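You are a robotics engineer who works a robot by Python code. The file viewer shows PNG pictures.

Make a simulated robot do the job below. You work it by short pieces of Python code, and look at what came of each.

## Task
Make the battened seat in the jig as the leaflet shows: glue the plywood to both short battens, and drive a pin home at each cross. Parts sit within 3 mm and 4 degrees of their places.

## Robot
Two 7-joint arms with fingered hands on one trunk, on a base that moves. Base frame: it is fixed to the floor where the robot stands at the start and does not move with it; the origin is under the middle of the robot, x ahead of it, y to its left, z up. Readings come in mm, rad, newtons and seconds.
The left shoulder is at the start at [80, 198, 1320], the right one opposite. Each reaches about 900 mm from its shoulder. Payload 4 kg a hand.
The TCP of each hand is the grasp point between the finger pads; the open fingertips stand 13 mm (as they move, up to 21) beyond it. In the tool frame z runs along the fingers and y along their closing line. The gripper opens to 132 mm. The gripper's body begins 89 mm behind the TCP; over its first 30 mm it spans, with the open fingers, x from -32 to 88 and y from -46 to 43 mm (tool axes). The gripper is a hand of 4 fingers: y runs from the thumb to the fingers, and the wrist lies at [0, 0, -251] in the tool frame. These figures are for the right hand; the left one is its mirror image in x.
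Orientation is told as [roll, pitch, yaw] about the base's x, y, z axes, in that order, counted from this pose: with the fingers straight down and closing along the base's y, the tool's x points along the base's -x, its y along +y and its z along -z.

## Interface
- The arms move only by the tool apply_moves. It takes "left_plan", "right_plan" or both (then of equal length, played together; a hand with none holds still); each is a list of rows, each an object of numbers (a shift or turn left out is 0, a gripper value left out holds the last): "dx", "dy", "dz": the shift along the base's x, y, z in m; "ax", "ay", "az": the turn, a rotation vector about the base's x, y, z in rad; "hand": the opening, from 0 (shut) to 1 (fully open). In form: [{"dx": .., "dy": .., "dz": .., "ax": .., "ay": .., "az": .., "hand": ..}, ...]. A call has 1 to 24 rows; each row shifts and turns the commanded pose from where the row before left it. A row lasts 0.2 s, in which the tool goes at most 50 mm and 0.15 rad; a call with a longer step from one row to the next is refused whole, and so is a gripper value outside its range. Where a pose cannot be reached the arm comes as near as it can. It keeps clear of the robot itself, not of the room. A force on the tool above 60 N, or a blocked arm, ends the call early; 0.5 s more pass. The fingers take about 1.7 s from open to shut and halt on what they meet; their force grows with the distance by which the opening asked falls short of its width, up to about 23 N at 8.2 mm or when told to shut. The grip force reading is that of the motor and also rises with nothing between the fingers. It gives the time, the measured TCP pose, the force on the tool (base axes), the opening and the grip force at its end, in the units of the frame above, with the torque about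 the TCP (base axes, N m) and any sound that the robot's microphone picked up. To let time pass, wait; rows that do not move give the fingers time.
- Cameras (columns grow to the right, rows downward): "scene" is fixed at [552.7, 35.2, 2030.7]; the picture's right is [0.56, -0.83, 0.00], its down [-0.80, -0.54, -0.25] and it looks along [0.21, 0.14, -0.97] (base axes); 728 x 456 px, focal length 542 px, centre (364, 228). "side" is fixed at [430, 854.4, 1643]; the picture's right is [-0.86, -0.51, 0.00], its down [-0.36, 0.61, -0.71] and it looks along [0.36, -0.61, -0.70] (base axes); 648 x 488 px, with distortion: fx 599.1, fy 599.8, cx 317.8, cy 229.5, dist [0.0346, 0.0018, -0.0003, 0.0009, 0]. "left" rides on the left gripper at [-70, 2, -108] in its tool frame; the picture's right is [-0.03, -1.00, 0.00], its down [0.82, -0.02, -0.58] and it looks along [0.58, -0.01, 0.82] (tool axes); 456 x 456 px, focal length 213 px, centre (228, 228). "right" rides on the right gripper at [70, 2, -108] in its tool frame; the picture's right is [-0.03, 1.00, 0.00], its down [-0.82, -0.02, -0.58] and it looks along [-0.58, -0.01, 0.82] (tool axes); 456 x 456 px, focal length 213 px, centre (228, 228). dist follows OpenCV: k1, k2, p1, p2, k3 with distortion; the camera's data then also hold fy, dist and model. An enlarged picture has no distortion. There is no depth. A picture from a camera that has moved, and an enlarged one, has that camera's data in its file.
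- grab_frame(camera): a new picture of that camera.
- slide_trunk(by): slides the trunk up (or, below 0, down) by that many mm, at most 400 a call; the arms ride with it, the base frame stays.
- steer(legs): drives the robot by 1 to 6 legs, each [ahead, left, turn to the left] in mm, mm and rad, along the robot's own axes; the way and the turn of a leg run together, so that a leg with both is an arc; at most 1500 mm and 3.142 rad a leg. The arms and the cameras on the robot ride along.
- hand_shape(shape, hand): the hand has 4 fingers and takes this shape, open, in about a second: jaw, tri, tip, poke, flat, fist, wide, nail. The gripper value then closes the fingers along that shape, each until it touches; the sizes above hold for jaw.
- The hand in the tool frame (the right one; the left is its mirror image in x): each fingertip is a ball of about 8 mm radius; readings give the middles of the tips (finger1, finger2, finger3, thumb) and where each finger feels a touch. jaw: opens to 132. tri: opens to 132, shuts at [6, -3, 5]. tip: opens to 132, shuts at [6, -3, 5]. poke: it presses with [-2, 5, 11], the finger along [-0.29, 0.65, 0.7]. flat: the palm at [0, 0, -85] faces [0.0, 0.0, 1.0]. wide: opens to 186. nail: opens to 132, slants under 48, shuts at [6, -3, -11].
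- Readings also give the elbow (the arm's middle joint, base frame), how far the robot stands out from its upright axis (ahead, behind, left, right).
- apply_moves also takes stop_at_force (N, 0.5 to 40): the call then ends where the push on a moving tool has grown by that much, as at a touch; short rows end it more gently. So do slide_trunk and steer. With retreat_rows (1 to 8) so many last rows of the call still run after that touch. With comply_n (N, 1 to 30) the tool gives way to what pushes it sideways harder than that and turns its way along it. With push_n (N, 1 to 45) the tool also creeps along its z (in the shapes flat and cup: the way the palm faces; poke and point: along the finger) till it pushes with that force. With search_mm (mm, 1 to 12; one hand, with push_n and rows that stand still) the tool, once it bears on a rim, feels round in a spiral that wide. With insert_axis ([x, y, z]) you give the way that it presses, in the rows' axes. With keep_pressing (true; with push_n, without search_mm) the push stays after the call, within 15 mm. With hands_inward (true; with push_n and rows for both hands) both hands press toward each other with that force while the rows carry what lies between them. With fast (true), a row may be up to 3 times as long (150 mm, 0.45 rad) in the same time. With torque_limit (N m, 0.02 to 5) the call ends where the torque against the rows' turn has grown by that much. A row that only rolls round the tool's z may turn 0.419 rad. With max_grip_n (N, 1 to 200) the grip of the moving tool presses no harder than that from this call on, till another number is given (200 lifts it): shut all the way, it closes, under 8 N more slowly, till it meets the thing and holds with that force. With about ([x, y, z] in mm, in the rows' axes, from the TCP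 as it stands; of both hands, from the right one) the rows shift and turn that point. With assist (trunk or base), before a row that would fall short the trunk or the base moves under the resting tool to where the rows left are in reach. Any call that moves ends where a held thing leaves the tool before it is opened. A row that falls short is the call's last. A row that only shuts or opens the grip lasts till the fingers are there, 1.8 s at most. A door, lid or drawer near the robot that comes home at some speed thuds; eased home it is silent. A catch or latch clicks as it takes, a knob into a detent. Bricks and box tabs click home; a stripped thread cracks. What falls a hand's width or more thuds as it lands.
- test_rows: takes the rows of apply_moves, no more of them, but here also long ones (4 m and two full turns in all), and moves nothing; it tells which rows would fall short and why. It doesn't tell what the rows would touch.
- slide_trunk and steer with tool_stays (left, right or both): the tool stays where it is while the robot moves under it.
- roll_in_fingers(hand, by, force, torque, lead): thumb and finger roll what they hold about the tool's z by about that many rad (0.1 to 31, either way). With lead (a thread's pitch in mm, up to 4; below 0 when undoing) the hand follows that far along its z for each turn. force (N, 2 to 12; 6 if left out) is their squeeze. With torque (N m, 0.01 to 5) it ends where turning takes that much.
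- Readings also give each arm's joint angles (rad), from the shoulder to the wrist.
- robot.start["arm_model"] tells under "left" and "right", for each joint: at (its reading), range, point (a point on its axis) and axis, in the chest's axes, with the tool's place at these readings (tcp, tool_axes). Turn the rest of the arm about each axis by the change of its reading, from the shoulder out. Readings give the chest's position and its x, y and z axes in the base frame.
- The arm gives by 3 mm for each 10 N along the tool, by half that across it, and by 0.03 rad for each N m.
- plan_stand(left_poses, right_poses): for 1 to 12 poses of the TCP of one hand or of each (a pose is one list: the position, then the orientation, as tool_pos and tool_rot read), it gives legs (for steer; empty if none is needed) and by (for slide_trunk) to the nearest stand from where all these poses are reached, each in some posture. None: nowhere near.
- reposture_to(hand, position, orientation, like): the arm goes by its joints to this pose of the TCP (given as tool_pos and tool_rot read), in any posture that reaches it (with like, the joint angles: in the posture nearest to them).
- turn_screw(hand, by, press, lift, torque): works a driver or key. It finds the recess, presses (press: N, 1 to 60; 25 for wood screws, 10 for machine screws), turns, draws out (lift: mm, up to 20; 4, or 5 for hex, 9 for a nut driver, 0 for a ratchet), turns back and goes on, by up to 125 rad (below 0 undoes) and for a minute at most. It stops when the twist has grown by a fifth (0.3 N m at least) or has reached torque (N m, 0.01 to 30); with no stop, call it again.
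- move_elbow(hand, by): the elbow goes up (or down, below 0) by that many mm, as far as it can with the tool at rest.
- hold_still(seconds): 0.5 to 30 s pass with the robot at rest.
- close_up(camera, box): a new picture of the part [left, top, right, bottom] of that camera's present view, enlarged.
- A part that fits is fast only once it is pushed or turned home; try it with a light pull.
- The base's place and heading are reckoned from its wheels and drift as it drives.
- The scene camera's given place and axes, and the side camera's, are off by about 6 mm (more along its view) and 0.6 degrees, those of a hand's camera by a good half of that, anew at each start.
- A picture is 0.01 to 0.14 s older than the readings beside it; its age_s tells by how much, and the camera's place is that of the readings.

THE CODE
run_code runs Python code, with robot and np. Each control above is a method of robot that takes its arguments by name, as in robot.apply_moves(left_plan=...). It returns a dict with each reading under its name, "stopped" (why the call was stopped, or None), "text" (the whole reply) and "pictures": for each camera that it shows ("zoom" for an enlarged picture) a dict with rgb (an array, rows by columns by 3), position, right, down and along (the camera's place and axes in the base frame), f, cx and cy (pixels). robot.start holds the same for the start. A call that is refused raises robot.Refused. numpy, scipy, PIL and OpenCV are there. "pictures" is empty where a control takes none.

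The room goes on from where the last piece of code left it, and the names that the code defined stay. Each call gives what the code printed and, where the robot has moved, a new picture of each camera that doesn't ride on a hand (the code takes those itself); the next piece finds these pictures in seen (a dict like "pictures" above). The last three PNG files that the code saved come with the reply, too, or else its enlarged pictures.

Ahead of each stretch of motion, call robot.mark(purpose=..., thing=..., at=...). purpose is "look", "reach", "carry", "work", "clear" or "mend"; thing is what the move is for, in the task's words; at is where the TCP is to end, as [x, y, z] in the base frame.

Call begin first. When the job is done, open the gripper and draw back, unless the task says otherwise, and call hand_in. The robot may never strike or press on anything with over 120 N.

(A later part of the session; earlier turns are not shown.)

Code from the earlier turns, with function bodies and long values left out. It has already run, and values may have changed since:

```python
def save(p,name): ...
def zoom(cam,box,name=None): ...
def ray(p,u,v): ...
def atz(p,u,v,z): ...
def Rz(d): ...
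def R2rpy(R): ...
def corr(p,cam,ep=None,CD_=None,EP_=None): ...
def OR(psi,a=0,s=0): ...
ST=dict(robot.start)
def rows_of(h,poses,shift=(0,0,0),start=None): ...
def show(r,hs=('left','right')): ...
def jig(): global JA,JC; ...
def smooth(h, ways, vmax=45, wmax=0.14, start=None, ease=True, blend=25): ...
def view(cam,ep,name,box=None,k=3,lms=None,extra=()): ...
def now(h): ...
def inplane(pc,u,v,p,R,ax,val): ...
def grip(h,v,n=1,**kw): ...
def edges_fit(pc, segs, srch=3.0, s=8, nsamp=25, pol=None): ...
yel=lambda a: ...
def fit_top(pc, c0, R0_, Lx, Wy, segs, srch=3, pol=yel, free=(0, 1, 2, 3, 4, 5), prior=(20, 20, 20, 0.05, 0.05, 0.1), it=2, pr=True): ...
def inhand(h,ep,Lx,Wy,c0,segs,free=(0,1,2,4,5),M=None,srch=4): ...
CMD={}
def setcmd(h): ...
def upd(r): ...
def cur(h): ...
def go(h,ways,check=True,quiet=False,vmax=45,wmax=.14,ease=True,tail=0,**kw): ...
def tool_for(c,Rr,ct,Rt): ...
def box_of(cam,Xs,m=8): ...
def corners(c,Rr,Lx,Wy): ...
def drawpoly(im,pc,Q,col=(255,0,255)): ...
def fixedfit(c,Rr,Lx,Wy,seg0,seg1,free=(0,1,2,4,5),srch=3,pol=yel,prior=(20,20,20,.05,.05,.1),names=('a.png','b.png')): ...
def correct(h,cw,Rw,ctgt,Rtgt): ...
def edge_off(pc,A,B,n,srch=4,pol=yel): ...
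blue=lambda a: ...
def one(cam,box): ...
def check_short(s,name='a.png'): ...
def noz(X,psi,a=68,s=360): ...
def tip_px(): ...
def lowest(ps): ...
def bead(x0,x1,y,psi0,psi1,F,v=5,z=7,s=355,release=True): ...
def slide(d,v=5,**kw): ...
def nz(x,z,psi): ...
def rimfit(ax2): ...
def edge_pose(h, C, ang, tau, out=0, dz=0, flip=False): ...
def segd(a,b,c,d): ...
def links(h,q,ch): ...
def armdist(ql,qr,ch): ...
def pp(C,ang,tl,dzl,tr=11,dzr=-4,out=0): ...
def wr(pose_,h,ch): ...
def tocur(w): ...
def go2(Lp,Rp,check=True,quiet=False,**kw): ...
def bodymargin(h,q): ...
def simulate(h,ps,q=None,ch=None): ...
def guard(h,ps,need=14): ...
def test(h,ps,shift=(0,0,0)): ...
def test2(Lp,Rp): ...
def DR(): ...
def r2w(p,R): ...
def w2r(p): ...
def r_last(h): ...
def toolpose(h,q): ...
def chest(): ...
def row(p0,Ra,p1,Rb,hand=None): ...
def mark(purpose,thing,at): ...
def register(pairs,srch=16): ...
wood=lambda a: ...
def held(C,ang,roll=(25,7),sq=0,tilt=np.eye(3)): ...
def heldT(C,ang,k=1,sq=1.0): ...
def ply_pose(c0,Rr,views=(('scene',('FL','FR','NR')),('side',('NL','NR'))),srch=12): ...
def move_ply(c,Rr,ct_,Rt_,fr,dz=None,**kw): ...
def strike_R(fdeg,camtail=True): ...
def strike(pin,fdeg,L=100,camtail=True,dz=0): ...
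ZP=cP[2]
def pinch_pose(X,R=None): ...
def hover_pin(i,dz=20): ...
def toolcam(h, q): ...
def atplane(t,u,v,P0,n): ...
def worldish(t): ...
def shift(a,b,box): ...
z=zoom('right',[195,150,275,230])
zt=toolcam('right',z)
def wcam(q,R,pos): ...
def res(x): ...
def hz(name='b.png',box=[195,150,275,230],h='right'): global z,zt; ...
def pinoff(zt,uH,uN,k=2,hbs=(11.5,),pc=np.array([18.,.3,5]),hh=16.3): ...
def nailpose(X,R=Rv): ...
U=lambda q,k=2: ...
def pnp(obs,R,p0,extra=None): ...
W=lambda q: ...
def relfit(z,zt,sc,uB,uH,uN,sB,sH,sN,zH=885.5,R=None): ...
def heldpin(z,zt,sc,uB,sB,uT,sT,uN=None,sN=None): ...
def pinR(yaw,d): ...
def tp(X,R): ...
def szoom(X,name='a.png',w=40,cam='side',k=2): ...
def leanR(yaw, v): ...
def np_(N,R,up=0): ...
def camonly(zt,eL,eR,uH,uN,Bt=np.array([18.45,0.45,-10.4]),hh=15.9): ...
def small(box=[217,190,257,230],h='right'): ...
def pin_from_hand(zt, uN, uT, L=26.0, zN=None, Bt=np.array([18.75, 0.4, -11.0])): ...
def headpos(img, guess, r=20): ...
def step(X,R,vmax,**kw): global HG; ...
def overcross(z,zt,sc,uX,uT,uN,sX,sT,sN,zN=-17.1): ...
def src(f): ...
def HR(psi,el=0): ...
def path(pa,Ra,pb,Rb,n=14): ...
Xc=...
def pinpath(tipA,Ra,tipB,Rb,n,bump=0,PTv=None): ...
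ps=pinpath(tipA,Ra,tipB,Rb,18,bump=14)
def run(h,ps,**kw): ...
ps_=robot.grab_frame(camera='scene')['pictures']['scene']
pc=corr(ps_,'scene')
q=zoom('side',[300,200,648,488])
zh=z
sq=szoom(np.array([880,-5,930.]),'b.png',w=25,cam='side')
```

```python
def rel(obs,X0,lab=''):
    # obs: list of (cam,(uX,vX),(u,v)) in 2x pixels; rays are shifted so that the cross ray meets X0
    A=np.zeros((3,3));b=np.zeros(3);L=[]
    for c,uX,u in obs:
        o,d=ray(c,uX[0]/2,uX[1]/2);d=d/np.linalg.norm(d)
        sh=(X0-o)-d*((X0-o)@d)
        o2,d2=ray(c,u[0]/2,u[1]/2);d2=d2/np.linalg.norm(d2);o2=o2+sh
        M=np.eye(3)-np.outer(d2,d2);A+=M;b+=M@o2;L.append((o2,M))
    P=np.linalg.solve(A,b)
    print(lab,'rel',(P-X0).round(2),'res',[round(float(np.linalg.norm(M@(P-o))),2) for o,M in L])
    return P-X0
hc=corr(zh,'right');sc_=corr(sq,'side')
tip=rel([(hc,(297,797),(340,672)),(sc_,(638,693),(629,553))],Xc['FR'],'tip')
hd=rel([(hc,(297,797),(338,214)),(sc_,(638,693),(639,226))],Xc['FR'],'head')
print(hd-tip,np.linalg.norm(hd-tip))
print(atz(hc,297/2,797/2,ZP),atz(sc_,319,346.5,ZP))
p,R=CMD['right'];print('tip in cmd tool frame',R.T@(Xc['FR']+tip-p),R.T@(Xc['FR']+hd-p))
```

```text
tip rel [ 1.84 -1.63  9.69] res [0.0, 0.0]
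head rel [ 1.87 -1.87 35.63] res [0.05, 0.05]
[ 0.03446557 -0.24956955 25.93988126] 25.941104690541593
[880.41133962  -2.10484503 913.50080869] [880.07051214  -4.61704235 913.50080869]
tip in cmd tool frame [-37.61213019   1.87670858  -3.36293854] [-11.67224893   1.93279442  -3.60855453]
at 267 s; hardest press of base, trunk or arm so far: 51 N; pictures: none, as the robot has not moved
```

```python
def PR(psi,tilt,h='left'):
    # pusher: fingers down, far pair toward the holder (whose heading is psi), top leaning away by tilt
    d=np.array([np.cos(np.radians(psi)),np.sin(np.radians(psi)),0]);t=np.radians(tilt)
    z=-np.sin(t)*d-np.cos(t)*np.array([0,0,1.]);x=-np.cos(t)*d+np.sin(t)*np.array([0,0,1.])
    if h=='right': x=-x
    return np.array([x,np.cross(z,x),z]).T
PADL=np.array([18,0,-1.6])
d85=np.array([np.cos(np.radians(85)),np.sin(np.radians(85)),0])
RL=PR(85,5)
hov=Xc['FR']+16*d85+[0,0,26.2+8]
pL=hov-RL@PADL;print(pL)
print(CMD['left'])
Lp=smooth('left',[(np.array([800,200,1000.]),PR(70,3),0.0),(pL+20*d85+[0,0,8],RL,0.0),(pL,RL,0.0,15)],vmax=45,wmax=0.14)
print(len(Lp))
for w in Lp: print(w[0].round(0),round(w[2],2) if len(w)>2 and w[2] is not None else None)
Q,E,M=simulate('left',Lp);print(np.round(Q[::3],2),np.round(E,1),np.round(M))
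print(test('left',Lp)['text'])
```

```text
[883.14517169  29.2634664  944.53809381]
(array([511.67264509, 538.47413095, 999.05619056]), array([[-0.83278196, -0.53638397,  0.13699065],
       [-0.55359868,  0.80761391, -0.20319519],
       [-0.00164491, -0.24505513, -0.96950775]]))
17
[525. 523. 999.] 0.6
[553. 490. 999.] 0.54
[581. 457. 999.] 0.48
[609. 424. 999.] 0.42
[637. 391. 999.] 0.36
[ 665.  358. 1000.] 0.29
[ 693.  326. 1000.] 0.23
[ 721.  293. 1000.] 0.17
[ 749.  260. 1000.] 0.11
[ 777.  227. 1000.] 0.05
[803. 193. 997.] 0.0
[824. 157. 987.] 0.0
[844. 121. 975.] 0.0
[865.  85. 964.] 0.0
[882.  52. 953.] 0.0
[884.  36. 947.] 0.0
[883.  29. 945.] 0.0
[[ 1.36 -0.6   1.65  0.75  1.23 -2.58  1.92]
 [ 0.98 -0.93  1.65  1.14  1.13 -2.48  2.4 ]
 [ 0.49 -0.96  1.65  1.17  1.   -2.37  2.98]
 [ 0.26 -0.82  1.65  0.89  0.81 -1.98  2.99]
 [ 0.07 -0.28  1.65  0.04  0.76 -1.58  2.99]
 [-0.05 -0.37  1.65  0.04  0.8  -1.29  2.99]] [  0.    0.    0.    0.    0.    0.    0.   23.   49.   74.8  98.3 113.1 116.9 121.5 126.9 129.  129.5] [101.  80.  57.  32.   9.  -7. -16. -19. -17.  -8.  15.  76.  72.  68.  63.  59.  57.]
Traceback (most recent call last):
  File "code179", line 17, in <module>
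    print(test('left',Lp)['text'])
          ~~~~^^^^^^^^^^^
  File "code80", line 16, in test
    guard(h,ps);return _test(h,ps,shift)
    ~~~~~^^^^^^
  File "code80", line 12, in guard
    if E.max()>3 or (Mg<np.minimum(need,m0+np.arange(len(Mg))*1.0-0.5)).any(): raise Exception('%s guard: err %.1f margins %s'%(h,E.max(),Mg.round()))
                                                                               ^^^^^^^^^^^^^^^^^^^^^^^^^^^^^^^^^^^^^^^^^^^^^^^^^^^^^^^^^^^^^^^^^^^^^^^
Exception: left guard: err 129.5 margins [101.  80.  57.  32.   9.  -7. -16. -19. -17.  -8.  15.  76.  72.  68.  63.  59.  57.]
at 267 s; hardest press of base, trunk or arm so far: 51 N; pictures: none, as the robot has not moved
```

```python
def PR2(psi,tilt,h='left'):
    return PR(psi,tilt,h)@Rz(180)
PADN=np.array([-18,0,-1.6])
RL=PR2(85,5);print(np.degrees(R2rpy(RL)))
pL=hov-RL@PADN;print(pL)
Lp=smooth('left',[(np.array([780,380,1010.]),OR(-25),0.3),(np.array([880,150,985.]),PR2(95,4),0.0),(pL+20*d85+[0,0,6],RL,0.0),(pL,RL,0.0,15)],vmax=45,wmax=0.14)
print(len(Lp))
Q,E,M=simulate('left',Lp);print(np.round(Q[::3],2),Q[-1].round(2),np.round(E,1),np.round(M))
print(armdist(Q[-1],np.array(ST['right_joint angles']),chest()))
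print(test('left',Lp)['text'])
```

```text
[  0.  -5. -95.]
[883.14517169  29.2634664  944.53809381]
20
[[ 1.35 -0.55  1.63  0.73  1.23 -2.59  1.84]
 [ 0.95 -0.65  1.61  0.91  1.13 -2.53  1.77]
 [ 0.56 -0.48  1.49  0.9   1.02 -2.49  1.7 ]
 [ 0.3  -0.35  1.38  0.89  0.98 -2.47  1.53]
 [ 0.08 -0.22  1.25  0.87  0.98 -2.43  1.31]
 [-0.12 -0.01  1.05  0.81  0.95 -2.34  1.07]
 [-0.31  0.14  0.87  0.76  0.85 -2.17  0.99]] [-0.33  0.15  0.86  0.75  0.84 -2.16  1.  ] [0. 0. 0. 0. 0. 0. 0. 0. 0. 0. 0. 0. 0. 0. 0. 0. 0. 0. 0. 0.] [100.  81.  62.  47.  37.  34.  39.  49.  52.  55.  61.  70.  81.  95. 106. 115. 120. 128. 131. 132.]
148.4825569679385
every row is in reach
left fingertips at the last pose, as now bent (base frame): [[931.0, 10.0, 941.0], [935.0, 46.0, 938.0], [839.0, 54.0, 938.0], [837.0, 18.0, 941.0]]
at 267 s; hardest press of base, trunk or arm so far: 51 N; pictures: scene, side
```

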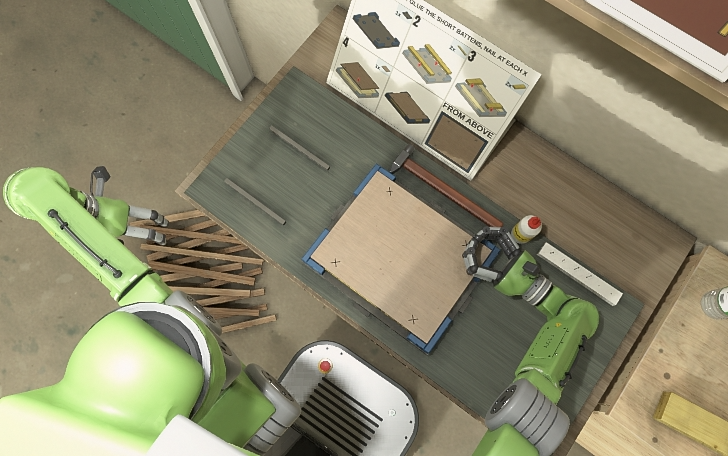

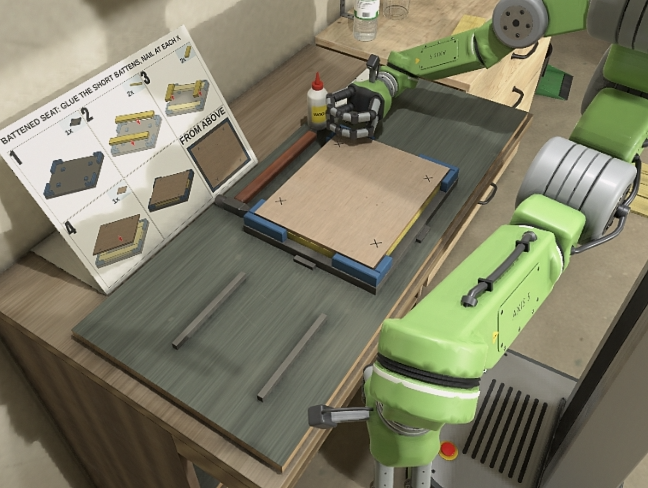

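```python
mark('reach','pin at the far right cross',pL)
r=robot.hand_shape(shape='nail',hand='left');upd(r);show(r)
Lp=smooth('left',[(np.array([780,380,1010.]),OR(-25),0.3),(np.array([880,150,985.]),PR2(95,4),0.0),(pL+20*d85+[0,0,6],RL,0.0),(pL,RL,0.0,15)],vmax=45,wmax=0.14)
p,R=CMD['right'];pR=p+np.array([-1.84,1.63,-7])
n=len(Lp)
Rp=[(p+(pR-p)*np.clip((k-(n-8))/5,0,1),R) for k in range(n)]
r=go2(Lp+[Lp[-1]],Rp+[Rp[-1]])
hz('a.png',[185,195,305,315],'right');zh=z
sq=szoom(np.array([880,-5,930.]),'b.png',w=40,cam='side')
hz('c.png',[148,148,308,308],'left')
```

```text
t 267.4 stopped: None
  left [514.4, 541.8, 999.3] [-14.2  -0.1  33.5] F [-0.5, -0.7, -0.2] T [0.0, 0.02, -0.01] gap 128.4 grip 0.0 q [1.421, -0.52, 1.634, 0.682, 1.246, -2.601, 1.85]
  right [882.6, -0.0, 959.9] [ 51.7  89.8 -43.4] F [-0.1, -0.1, 0.7] T [0.0, -0.02, -0.01] gap 0.0 grip 11.1 q [0.154, 0.302, 0.565, 0.134, 2.189, -1.977, 0.073]
  >> hardest press of base, trunk or arm so far: 51 N | stops so far: 2
t 272.7 stopped: None
  left [885.3, 31.9, 944.5] [  0.1  -4.9 -95. ] F [0.1, -0.3, -0.3] T [0.0, -0.02, 0.02] gap 0.2 grip 22.9 q [-0.328, 0.126, 0.838, 0.834, 0.871, -2.215, 1.038]
  right [881.5, 2.6, 952.8] [ 63.9  89.7 -31.2] F [-0.4, 0.2, -0.3] T [0.0, 0.0, 0.0] gap 0.0 grip 11.0 q [0.147, 0.284, 0.552, 0.173, 2.187, -1.969, 0.077]
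  >> left joints allow a turn about the tool's z of: [4.189, -2.094] | right joints allow a turn about the tool's z of: [2.967, -3.142] | hardest press of base, trunk or arm so far: 51 N | stops so far: 2
   left read-cmd [-0.6 -0.6 -0. ] meanF None touch None
   right read-cmd [ 0.2  0.3 -1. ] meanF None touch None
at 273 s; hardest press of base, trunk or arm so far: 51 N; pictures: scene, side, a.png, b.png, c.png
```

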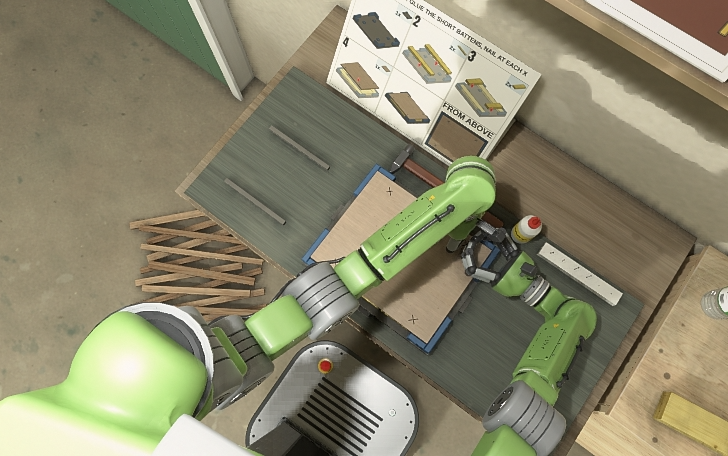

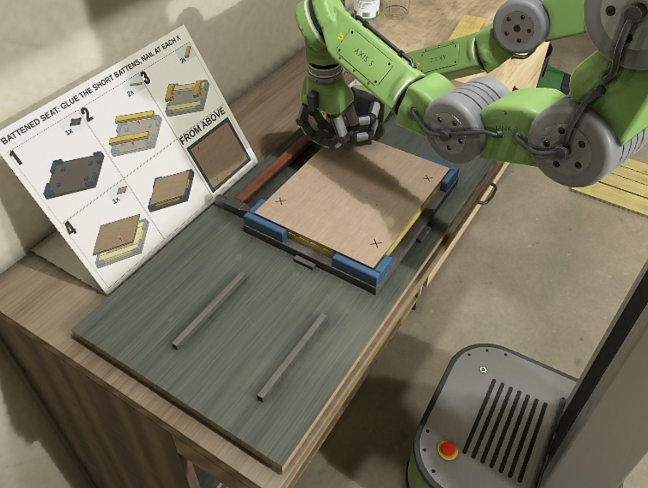

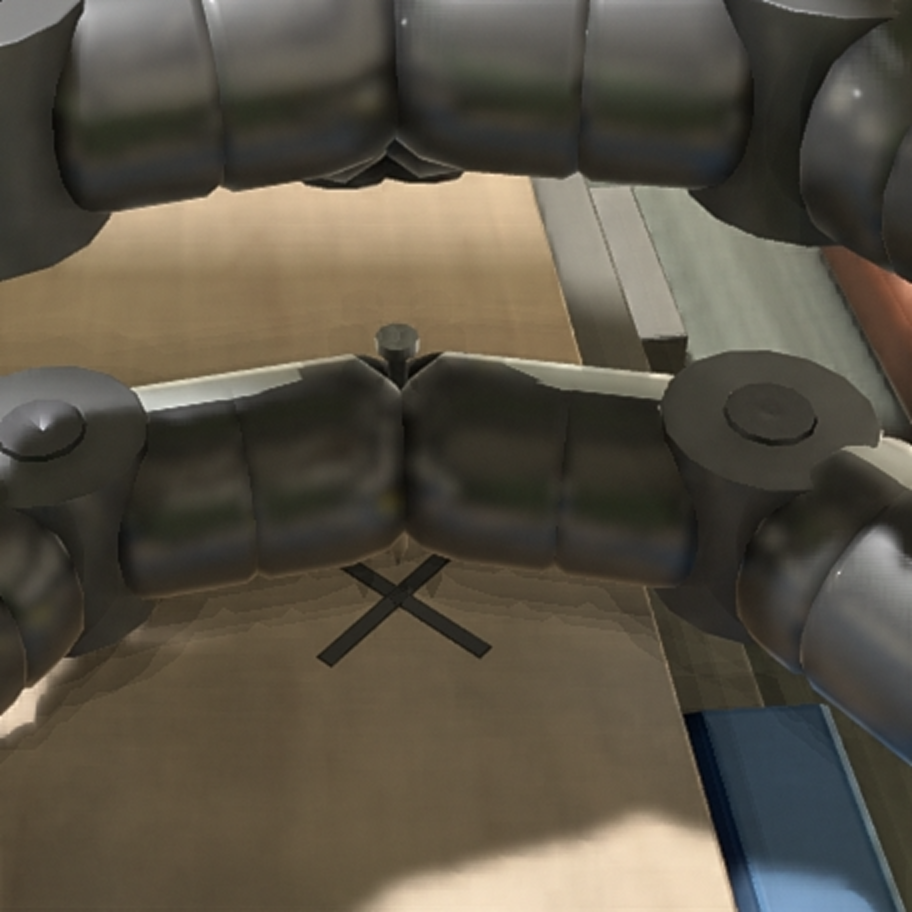

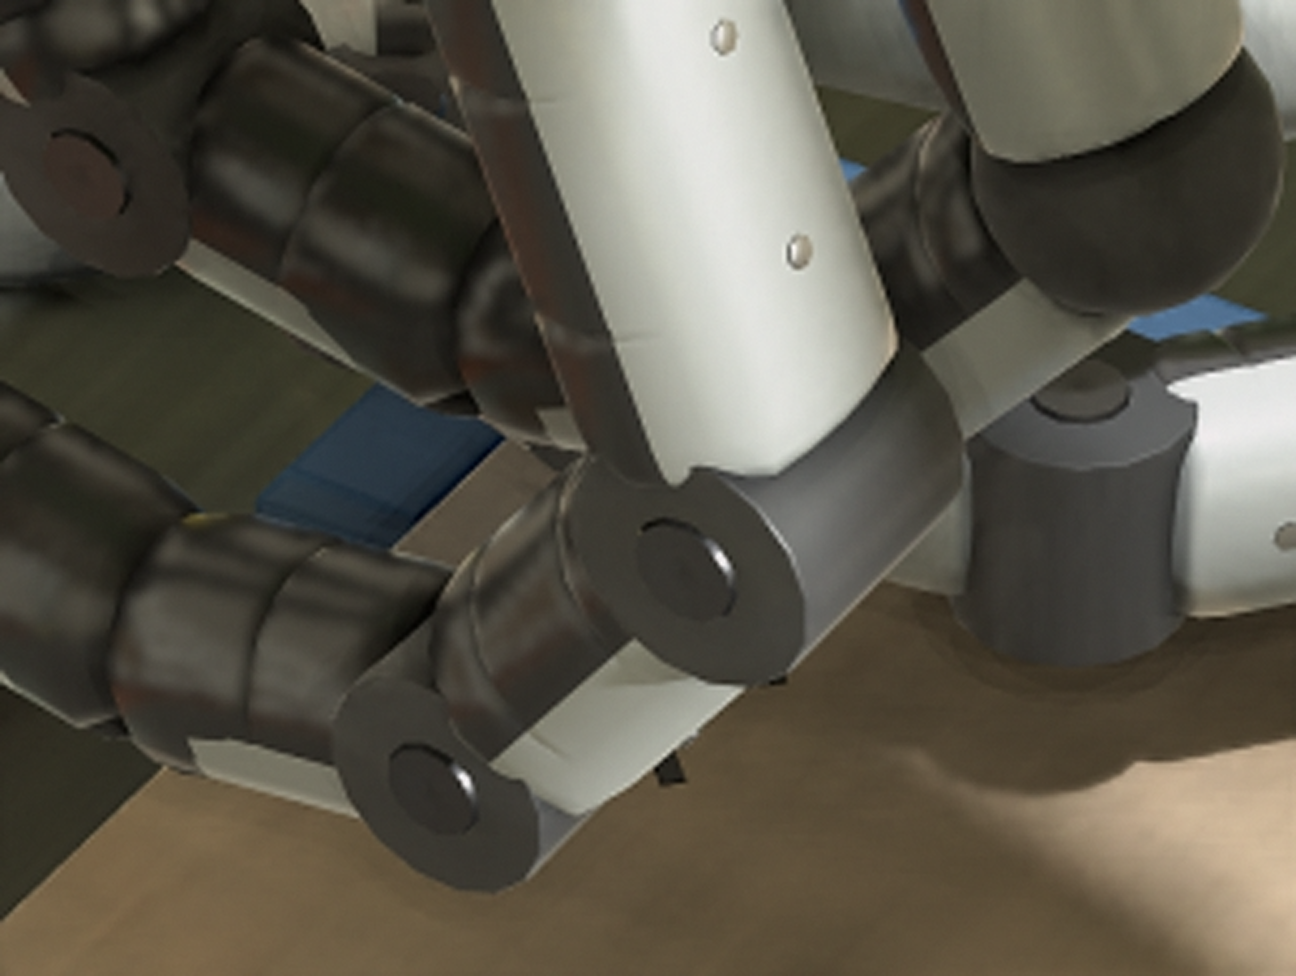

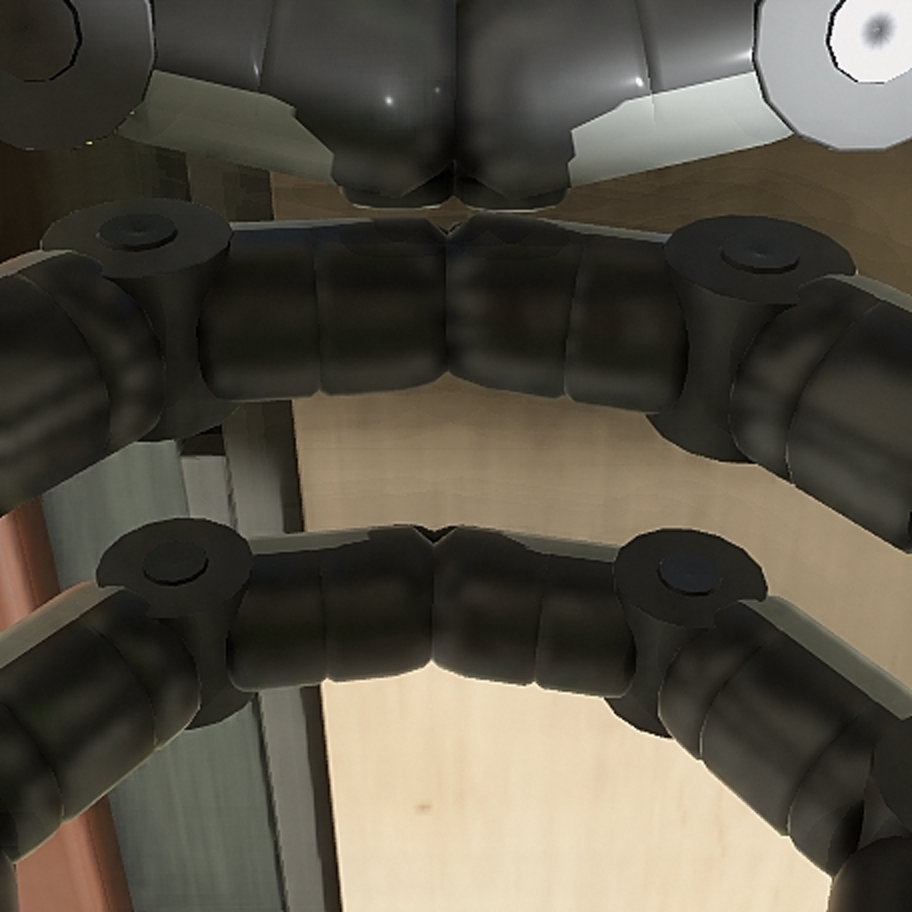

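```python
hc=corr(zh,'right');zl=z;ztl=zt
tip=rel([(hc,(398,598),(397,563)),(sc_,(638,693),(634,658))],Xc['FR'],'tip')
hd=rel([(hc,(398,598),(397,336)),(sc_,(638,693),(644,331))],Xc['FR'],'head')
# left nails relative to the right hand: right upper nails' front edge seen from the left camera, left nails' edge seen from the right camera
tR=toolcam('right',zh)
for zz in (6,8,10,12): print('left nail edge in right tool frame if z=',zz,atplane(tR,385/2,180/2,np.array([0,0,zz]),np.array([0,0,1.])).round(1))
for zz in (-22,-25,-28): print('right upper nail top edge in left tool frame if z=',zz,atplane(ztl,453/2,195/2,np.array([0,0,zz]),np.array([0,0,1.])).round(1))
print('left near seam',atplane(ztl,450/2,232/2,np.array([-22.5,0,0]),np.array([1.,0,0])).round(1))
pr,Rr=CMD['right'];pl,Rl_=CMD['left']
print('nominal left nail edge in right tool',Rr.T@(pl+Rl_@np.array([-22.75,0,-1.6])-pr))
print('nominal right upper nail top in left tool',Rl_.T@(pr+Rr@np.array([22.75,0,-2.1])-pl))
```

```text
tip rel [-0.02  0.88  3.48] res [0.07, 0.07]
head rel [ 0.09  0.43 29.43] res [0.01, 0.01]
left nail edge in right tool frame if z= 6 [-2.5 -0.1  6. ]
left nail edge in right tool frame if z= 8 [-3.8 -0.   8. ]
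left nail edge in right tool frame if z= 10 [-5.1 -0.  10. ]
left nail edge in right tool frame if z= 12 [-6.4  0.  12. ]
right upper nail top edge in left tool frame if z= -22 [-31.9  -0.5 -22. ]
right upper nail top edge in left tool frame if z= -25 [-33.2  -0.4 -25. ]
right upper nail top edge in left tool frame if z= -28 [-34.5  -0.4 -28. ]
left near seam [-22.5  -0.5  -8.5]
nominal left nail edge in right tool [-5.68601022  1.87919079  7.90045856]
nominal right upper nail top in left tool [-35.19076539  -1.87919079 -29.05620522]
at 273 s; hardest press of base, trunk or arm so far: 51 N; pictures: none, as the robot has not moved
```

```python
pr,Rr=CMD['right'];pl,Rl_=CMD['left']
mark('carry','pin onto the far right cross',pr+[0,-0.9,-7])
Rp=[(pr+np.array([0,-0.9*min(1,k/1.5),-6.8*k/5]),Rr) for k in range(1,6)]
Lp=[(pl-7*d85*(k/5)**2+np.array([0,0,-10*k/5]),Rl_) for k in range(1,6)]
r=go2(Lp+[Lp[-1]]*2,Rp+[Rp[-1]]*2,stop_at_force=5)
hz('a.png',[195,210,285,300],'right');zh=z
hz('c.png',[168,148,288,268],'left');zl=z;ztl=zt
```

```text
t 274.3 stopped: None
  left [885.7, 26.0, 934.5] [  0.1  -4.8 -95. ] F [0.2, -0.9, -0.5] T [0.02, -0.03, 0.01] gap 0.2 grip 23.1 q [-0.34, 0.134, 0.836, 0.803, 0.845, -2.173, 1.023]
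  right [882.3, 0.2, 948.5] [ 80.4  89.6 -14.7] F [-0.2, 0.1, 4.4] T [-0.01, 0.0, -0.01] gap 0.0 grip 5.1 q [0.148, 0.3, 0.494, 0.222, 2.19, -1.972, 0.086]
  >> left joints allow a turn about the tool's z of: [4.189, -2.094] | right joints allow a turn about the tool's z of: [2.967, -3.142] | hardest press of base, trunk or arm so far: 51 N | stops so far: 2
   left read-cmd [ 0.5  0.5 -0. ] meanF [0.2, -0.32, -0.03] touch None
   right read-cmd [ 1.  -1.2  1.5] meanF [0.11, -0.2, 3.99] touch [None, [-17.7, 0.0, -4.8], [-19.2, 0.5, -4.2], None]
at 274 s; hardest press of base, trunk or arm so far: 51 N; pictures: scene, side, a.png, c.png
```

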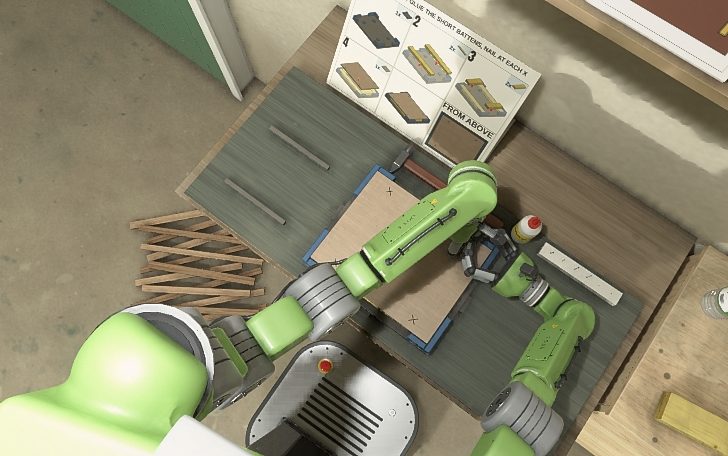

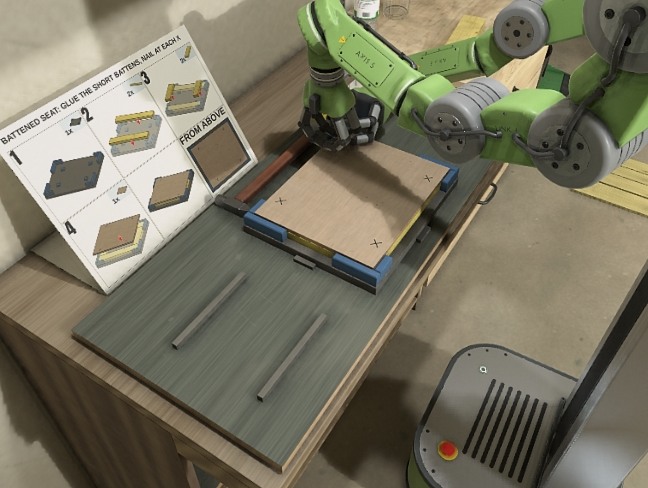

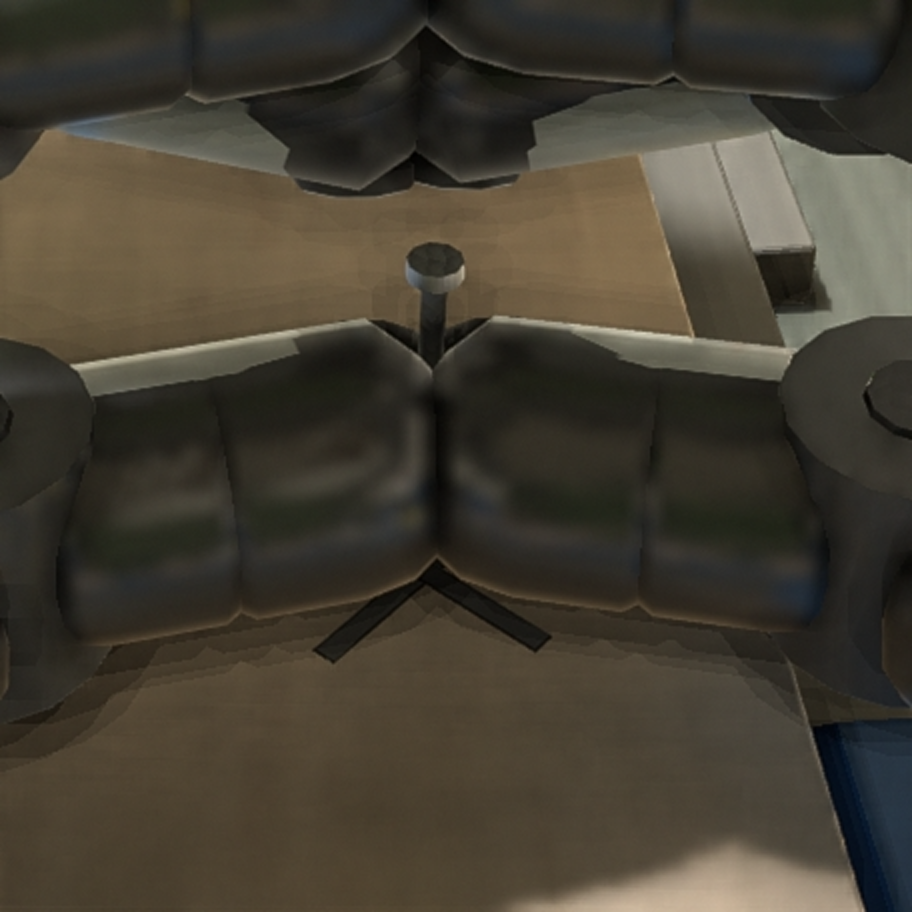

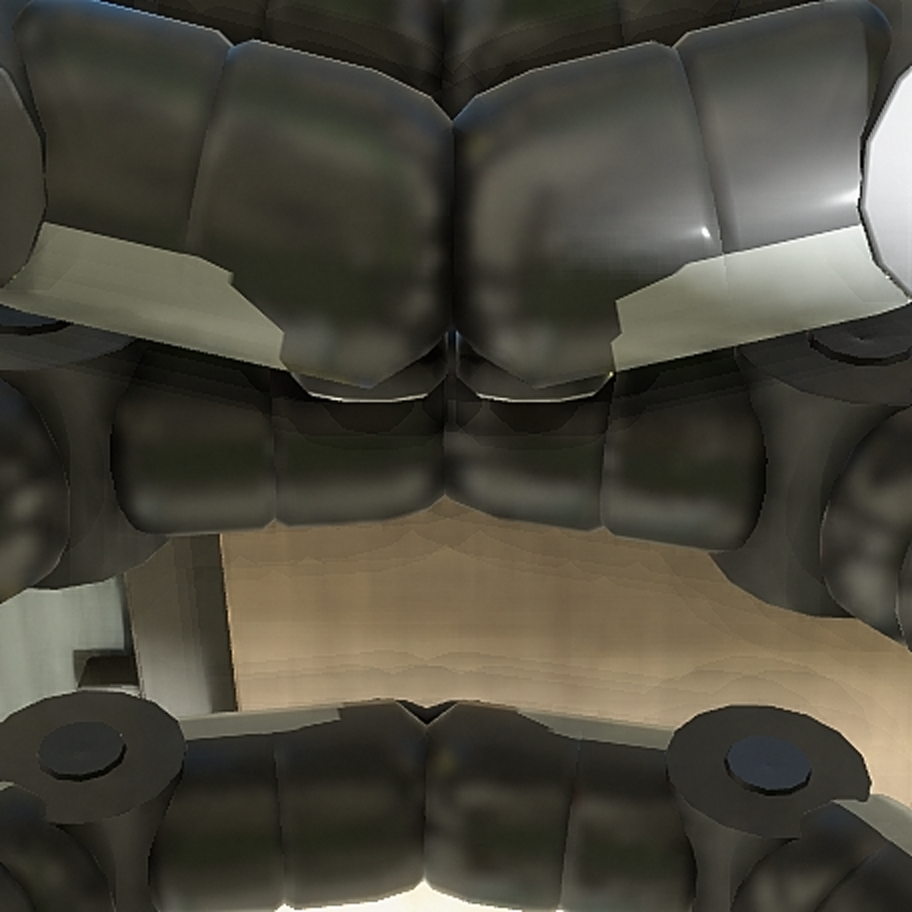

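```python
sq=szoom(np.array([880,-5,930.]),'b.png',w=40,cam='side')
hz('a.png',[217,222,257,282],'right')
r=robot.hold_still(seconds=0.5);upd(r);print(r['right_mean force'],r['right_torque'],r['right_fingertips'],r.get('right_touch'),r['right_grasp_force'])
```

```text
[-0.17, 0.19, 4.62] [0.01, 0.03, -0.01] [[18.0, 5.2, -10.3], [-18.3, 6.2, -10.5], [-17.7, -5.6, -11.3], [18.1, -5.8, -10.7]] [None, [-17.9, -0.5, -2.8], [-18.5, 0.3, -4.0], None] 4.9
at 275 s; hardest press of base, trunk or arm so far: 51 N; pictures: scene, side, b.png, a.png
```

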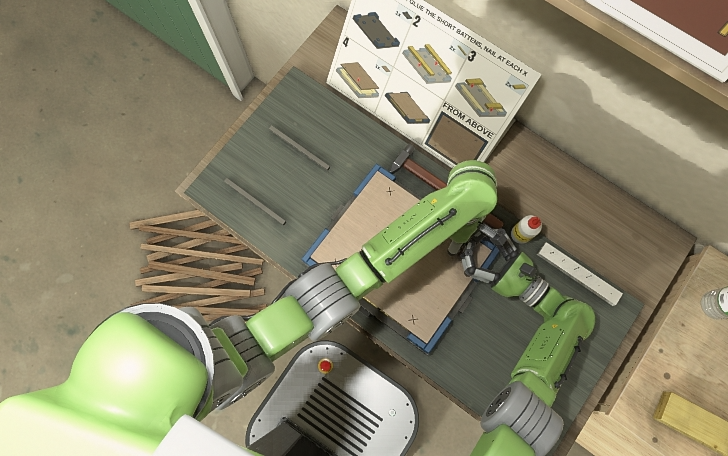

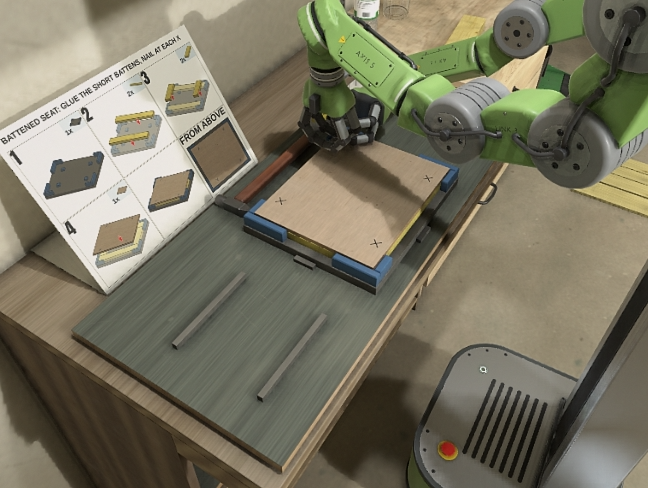

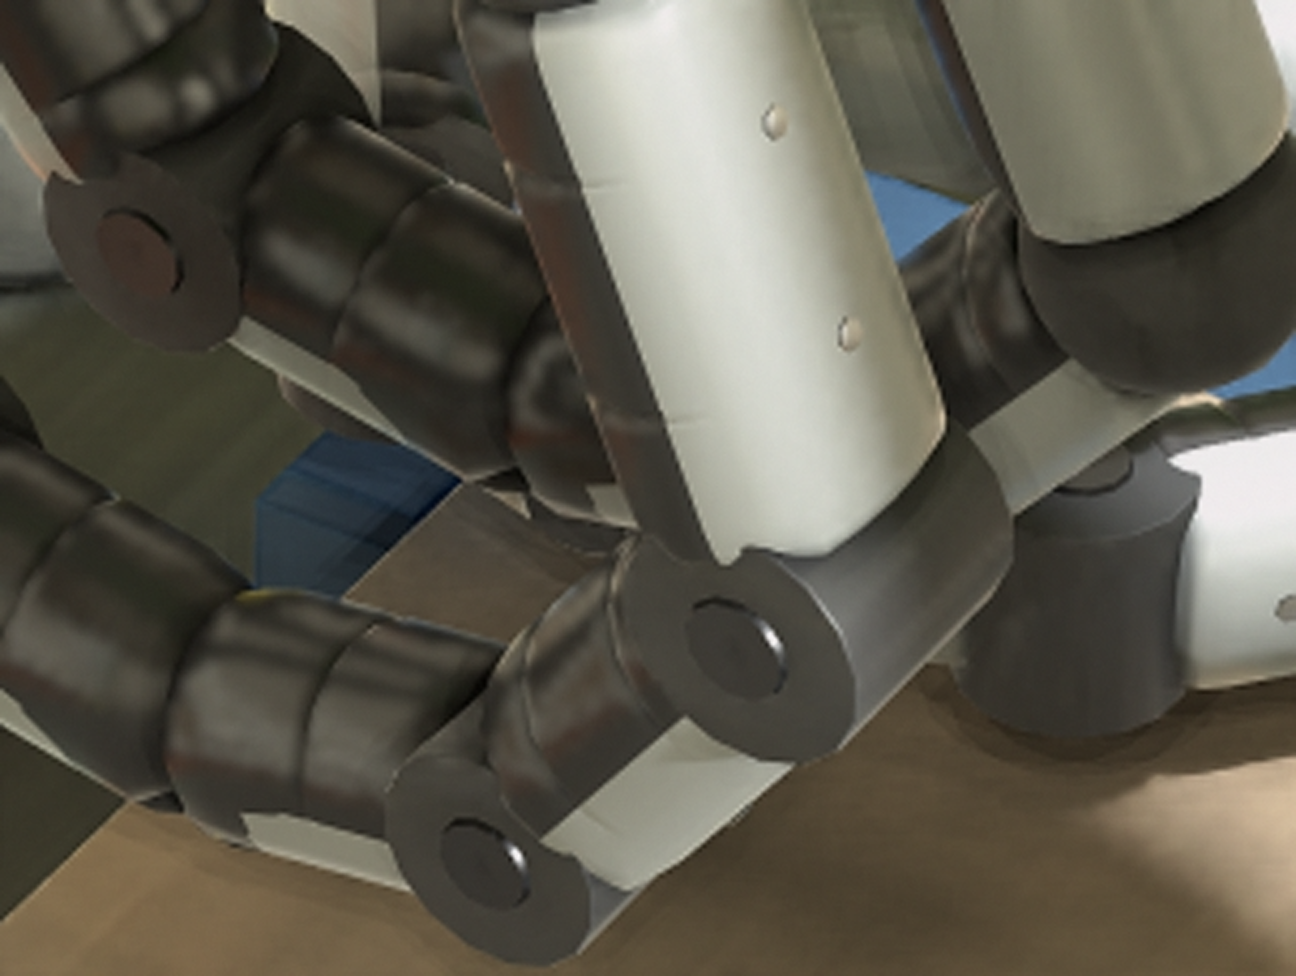

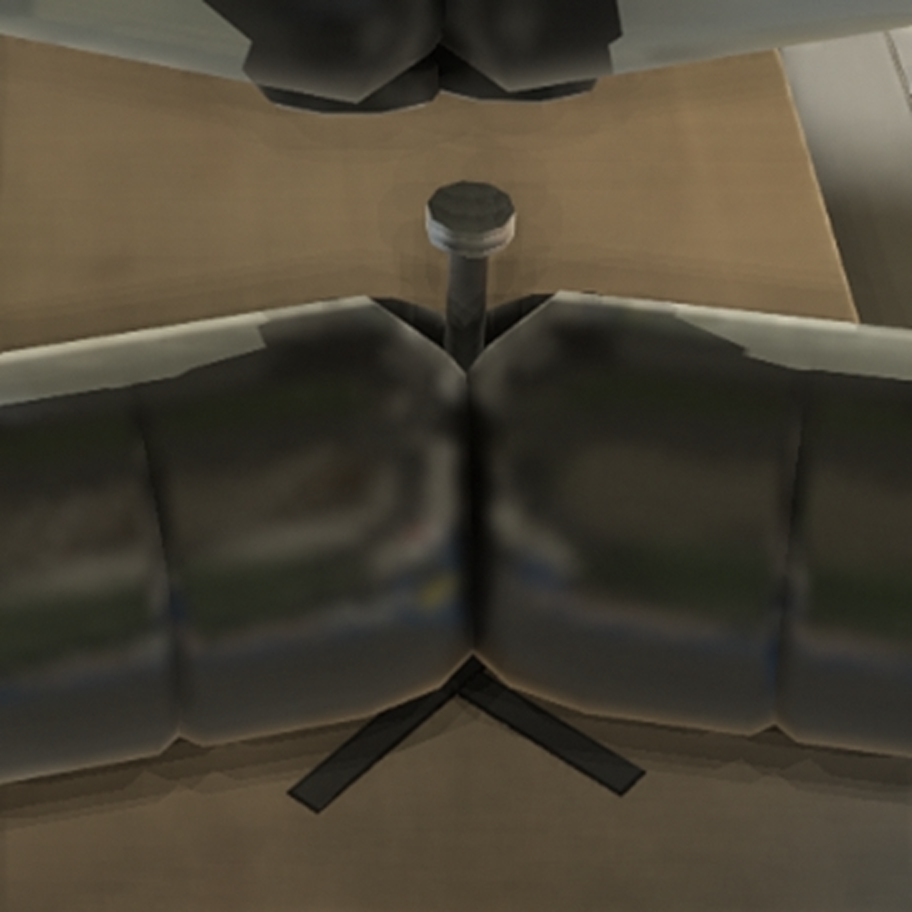

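```python
zh=z;tR=zt
for zz in (-1,0.4,2): print('left nail edge',atplane(tR,440/2,106/2,np.array([0,0,zz]),np.array([0,0,1.])).round(1))
print('head',atplane(tR,470/2,206/2,np.array([0,0,-3.5]),np.array([0,0,1.])).round(1))
pl,Rl_=CMD['left'];lat=CMD['right'][1][:,1]
tg=pl-6*d85+1.0*lat
mark('reach','pin at the far right cross',tg)
r=run('left',[(pl+(tg-pl)*k/3,Rl_) for k in (1,2,3,3,3)],stop_at_force=3)
hz('a.png',[207,215,267,275],'right');zh=z;tR=zt
sq=szoom(np.array([880,-5,930.]),'b.png',w=40,cam='side')
print(r['right_mean force'])
```

```text
left nail edge [-5.3 -0.1 -1. ]
left nail edge [-6.3 -0.1  0.4]
left nail edge [-7.5 -0.1  2. ]
head [-8.4  0.9 -3.5]
t 276.0 stopped: None
  left [884.3, 20.4, 933.9] [  0.1  -4.9 -95. ] F [0.4, -0.1, -0.2] T [0.03, 0.01, 0.01] gap 0.2 grip 23.0 q [-0.353, 0.145, 0.829, 0.792, 0.84, -2.164, 1.03]
  >> left joints allow a turn about the tool's z of: [4.189, -2.094] | hardest press of base, trunk or arm so far: 51 N | stops so far: 2
 tips [[-18.0, 3.7, -10.7], [18.4, 4.3, -11.4], [17.7, -4.9, -11.5], [-19.3, -5.5, -11.5]] touch None meanF [-0.06, -0.04, -0.14]
[-0.19, 0.01, 4.24]
at 276 s; hardest press of base, trunk or arm so far: 51 N; pictures: scene, side, a.png, b.png
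```

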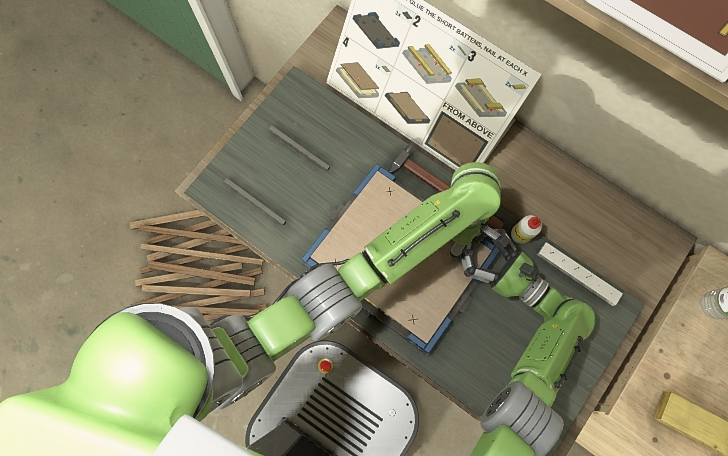

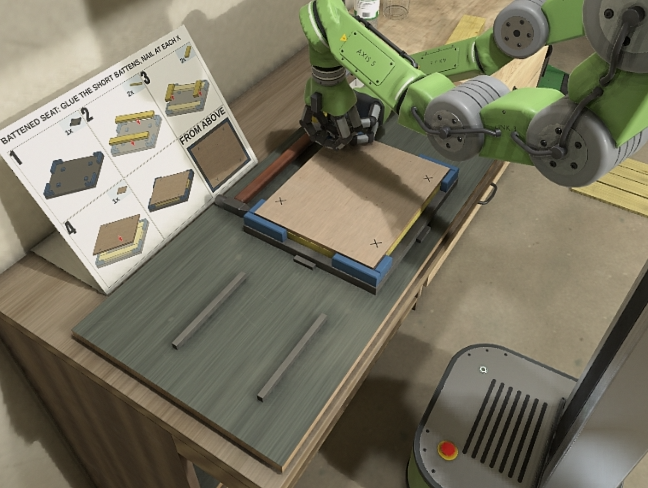

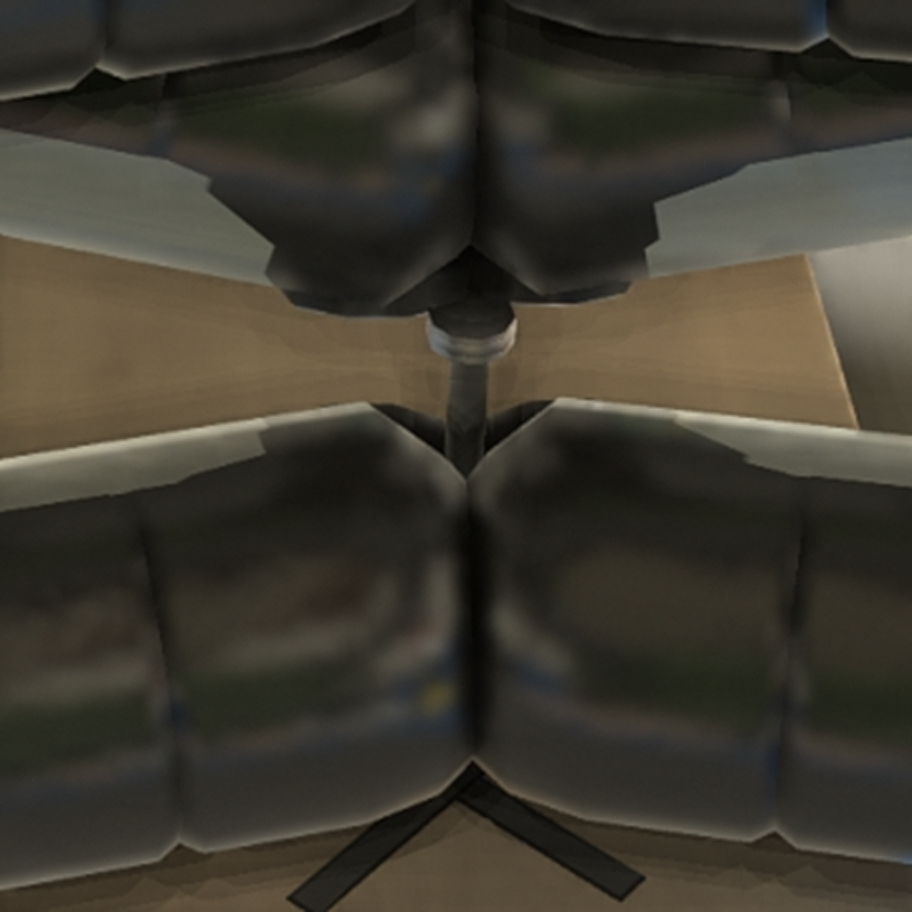

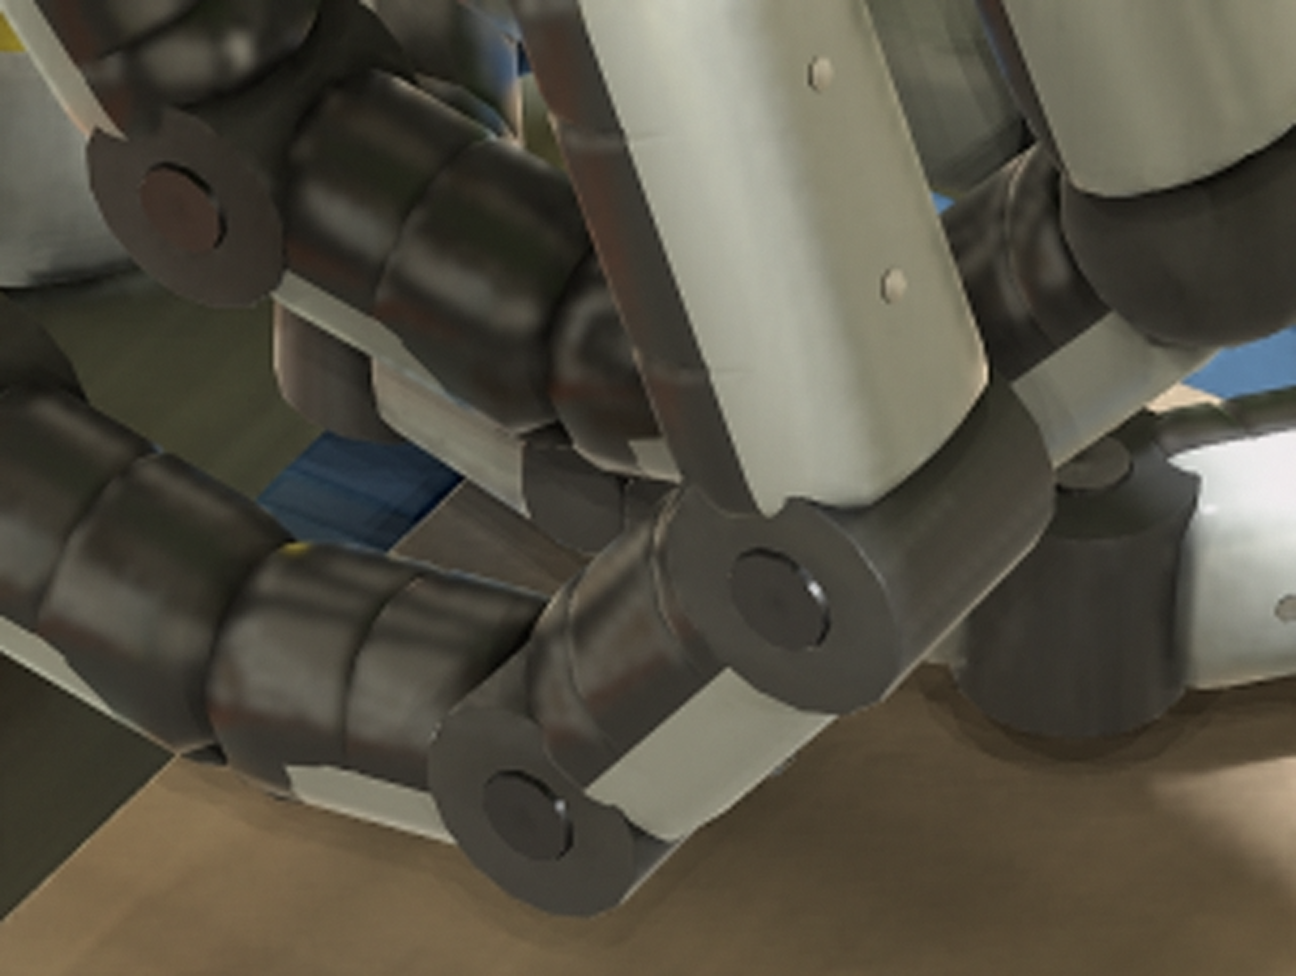

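```python
pl,Rl_=CMD['left']
mark('work','pin at the far right cross',pl+[0,0,-8])
a=pl-0.8*d85+[0,0,-1];b=a+[0,0,-5.5]
r=run('left',[(a,Rl_)]+[(a+(b-a)*k/3,Rl_) for k in (1,2,3,3,3,3)],stop_at_force=25)
print('right',r['right_mean force'],r.get('right_touch'),r['right_grasp_force'],r.get('sound'))
hz('a.png',[207,215,267,275],'right');zh=z;tR=zt
sq=szoom(np.array([880,-5,930.]),'b.png',w=40,cam='side')
```

```text
t 277.6 stopped: None
  left [886.0, 19.3, 932.4] [  0.4  -5.4 -95. ] F [0.1, 0.7, 8.1] T [-0.19, 0.01, -0.01] gap 0.2 grip 23.4 q [-0.351, 0.147, 0.822, 0.796, 0.836, -2.15, 1.021]
  >> left joints allow a turn about the tool's z of: [4.189, -2.094] | hardest press of base, trunk or arm so far: 51 N | stops so far: 2
 tips [[-17.2, 5.1, -12.0], [18.4, 4.3, -11.4], [17.7, -4.9, -11.5], [-19.8, -5.7, -11.6]] touch None meanF [-0.67, 0.8, 7.75]
right [1.64, -0.28, 2.67] [None, [-17.9, -0.2, -3.8], [-20.6, -0.2, -3.8], None] 5.2 None
at 278 s; hardest press of base, trunk or arm so far: 51 N; pictures: scene, side, a.png, b.png
```

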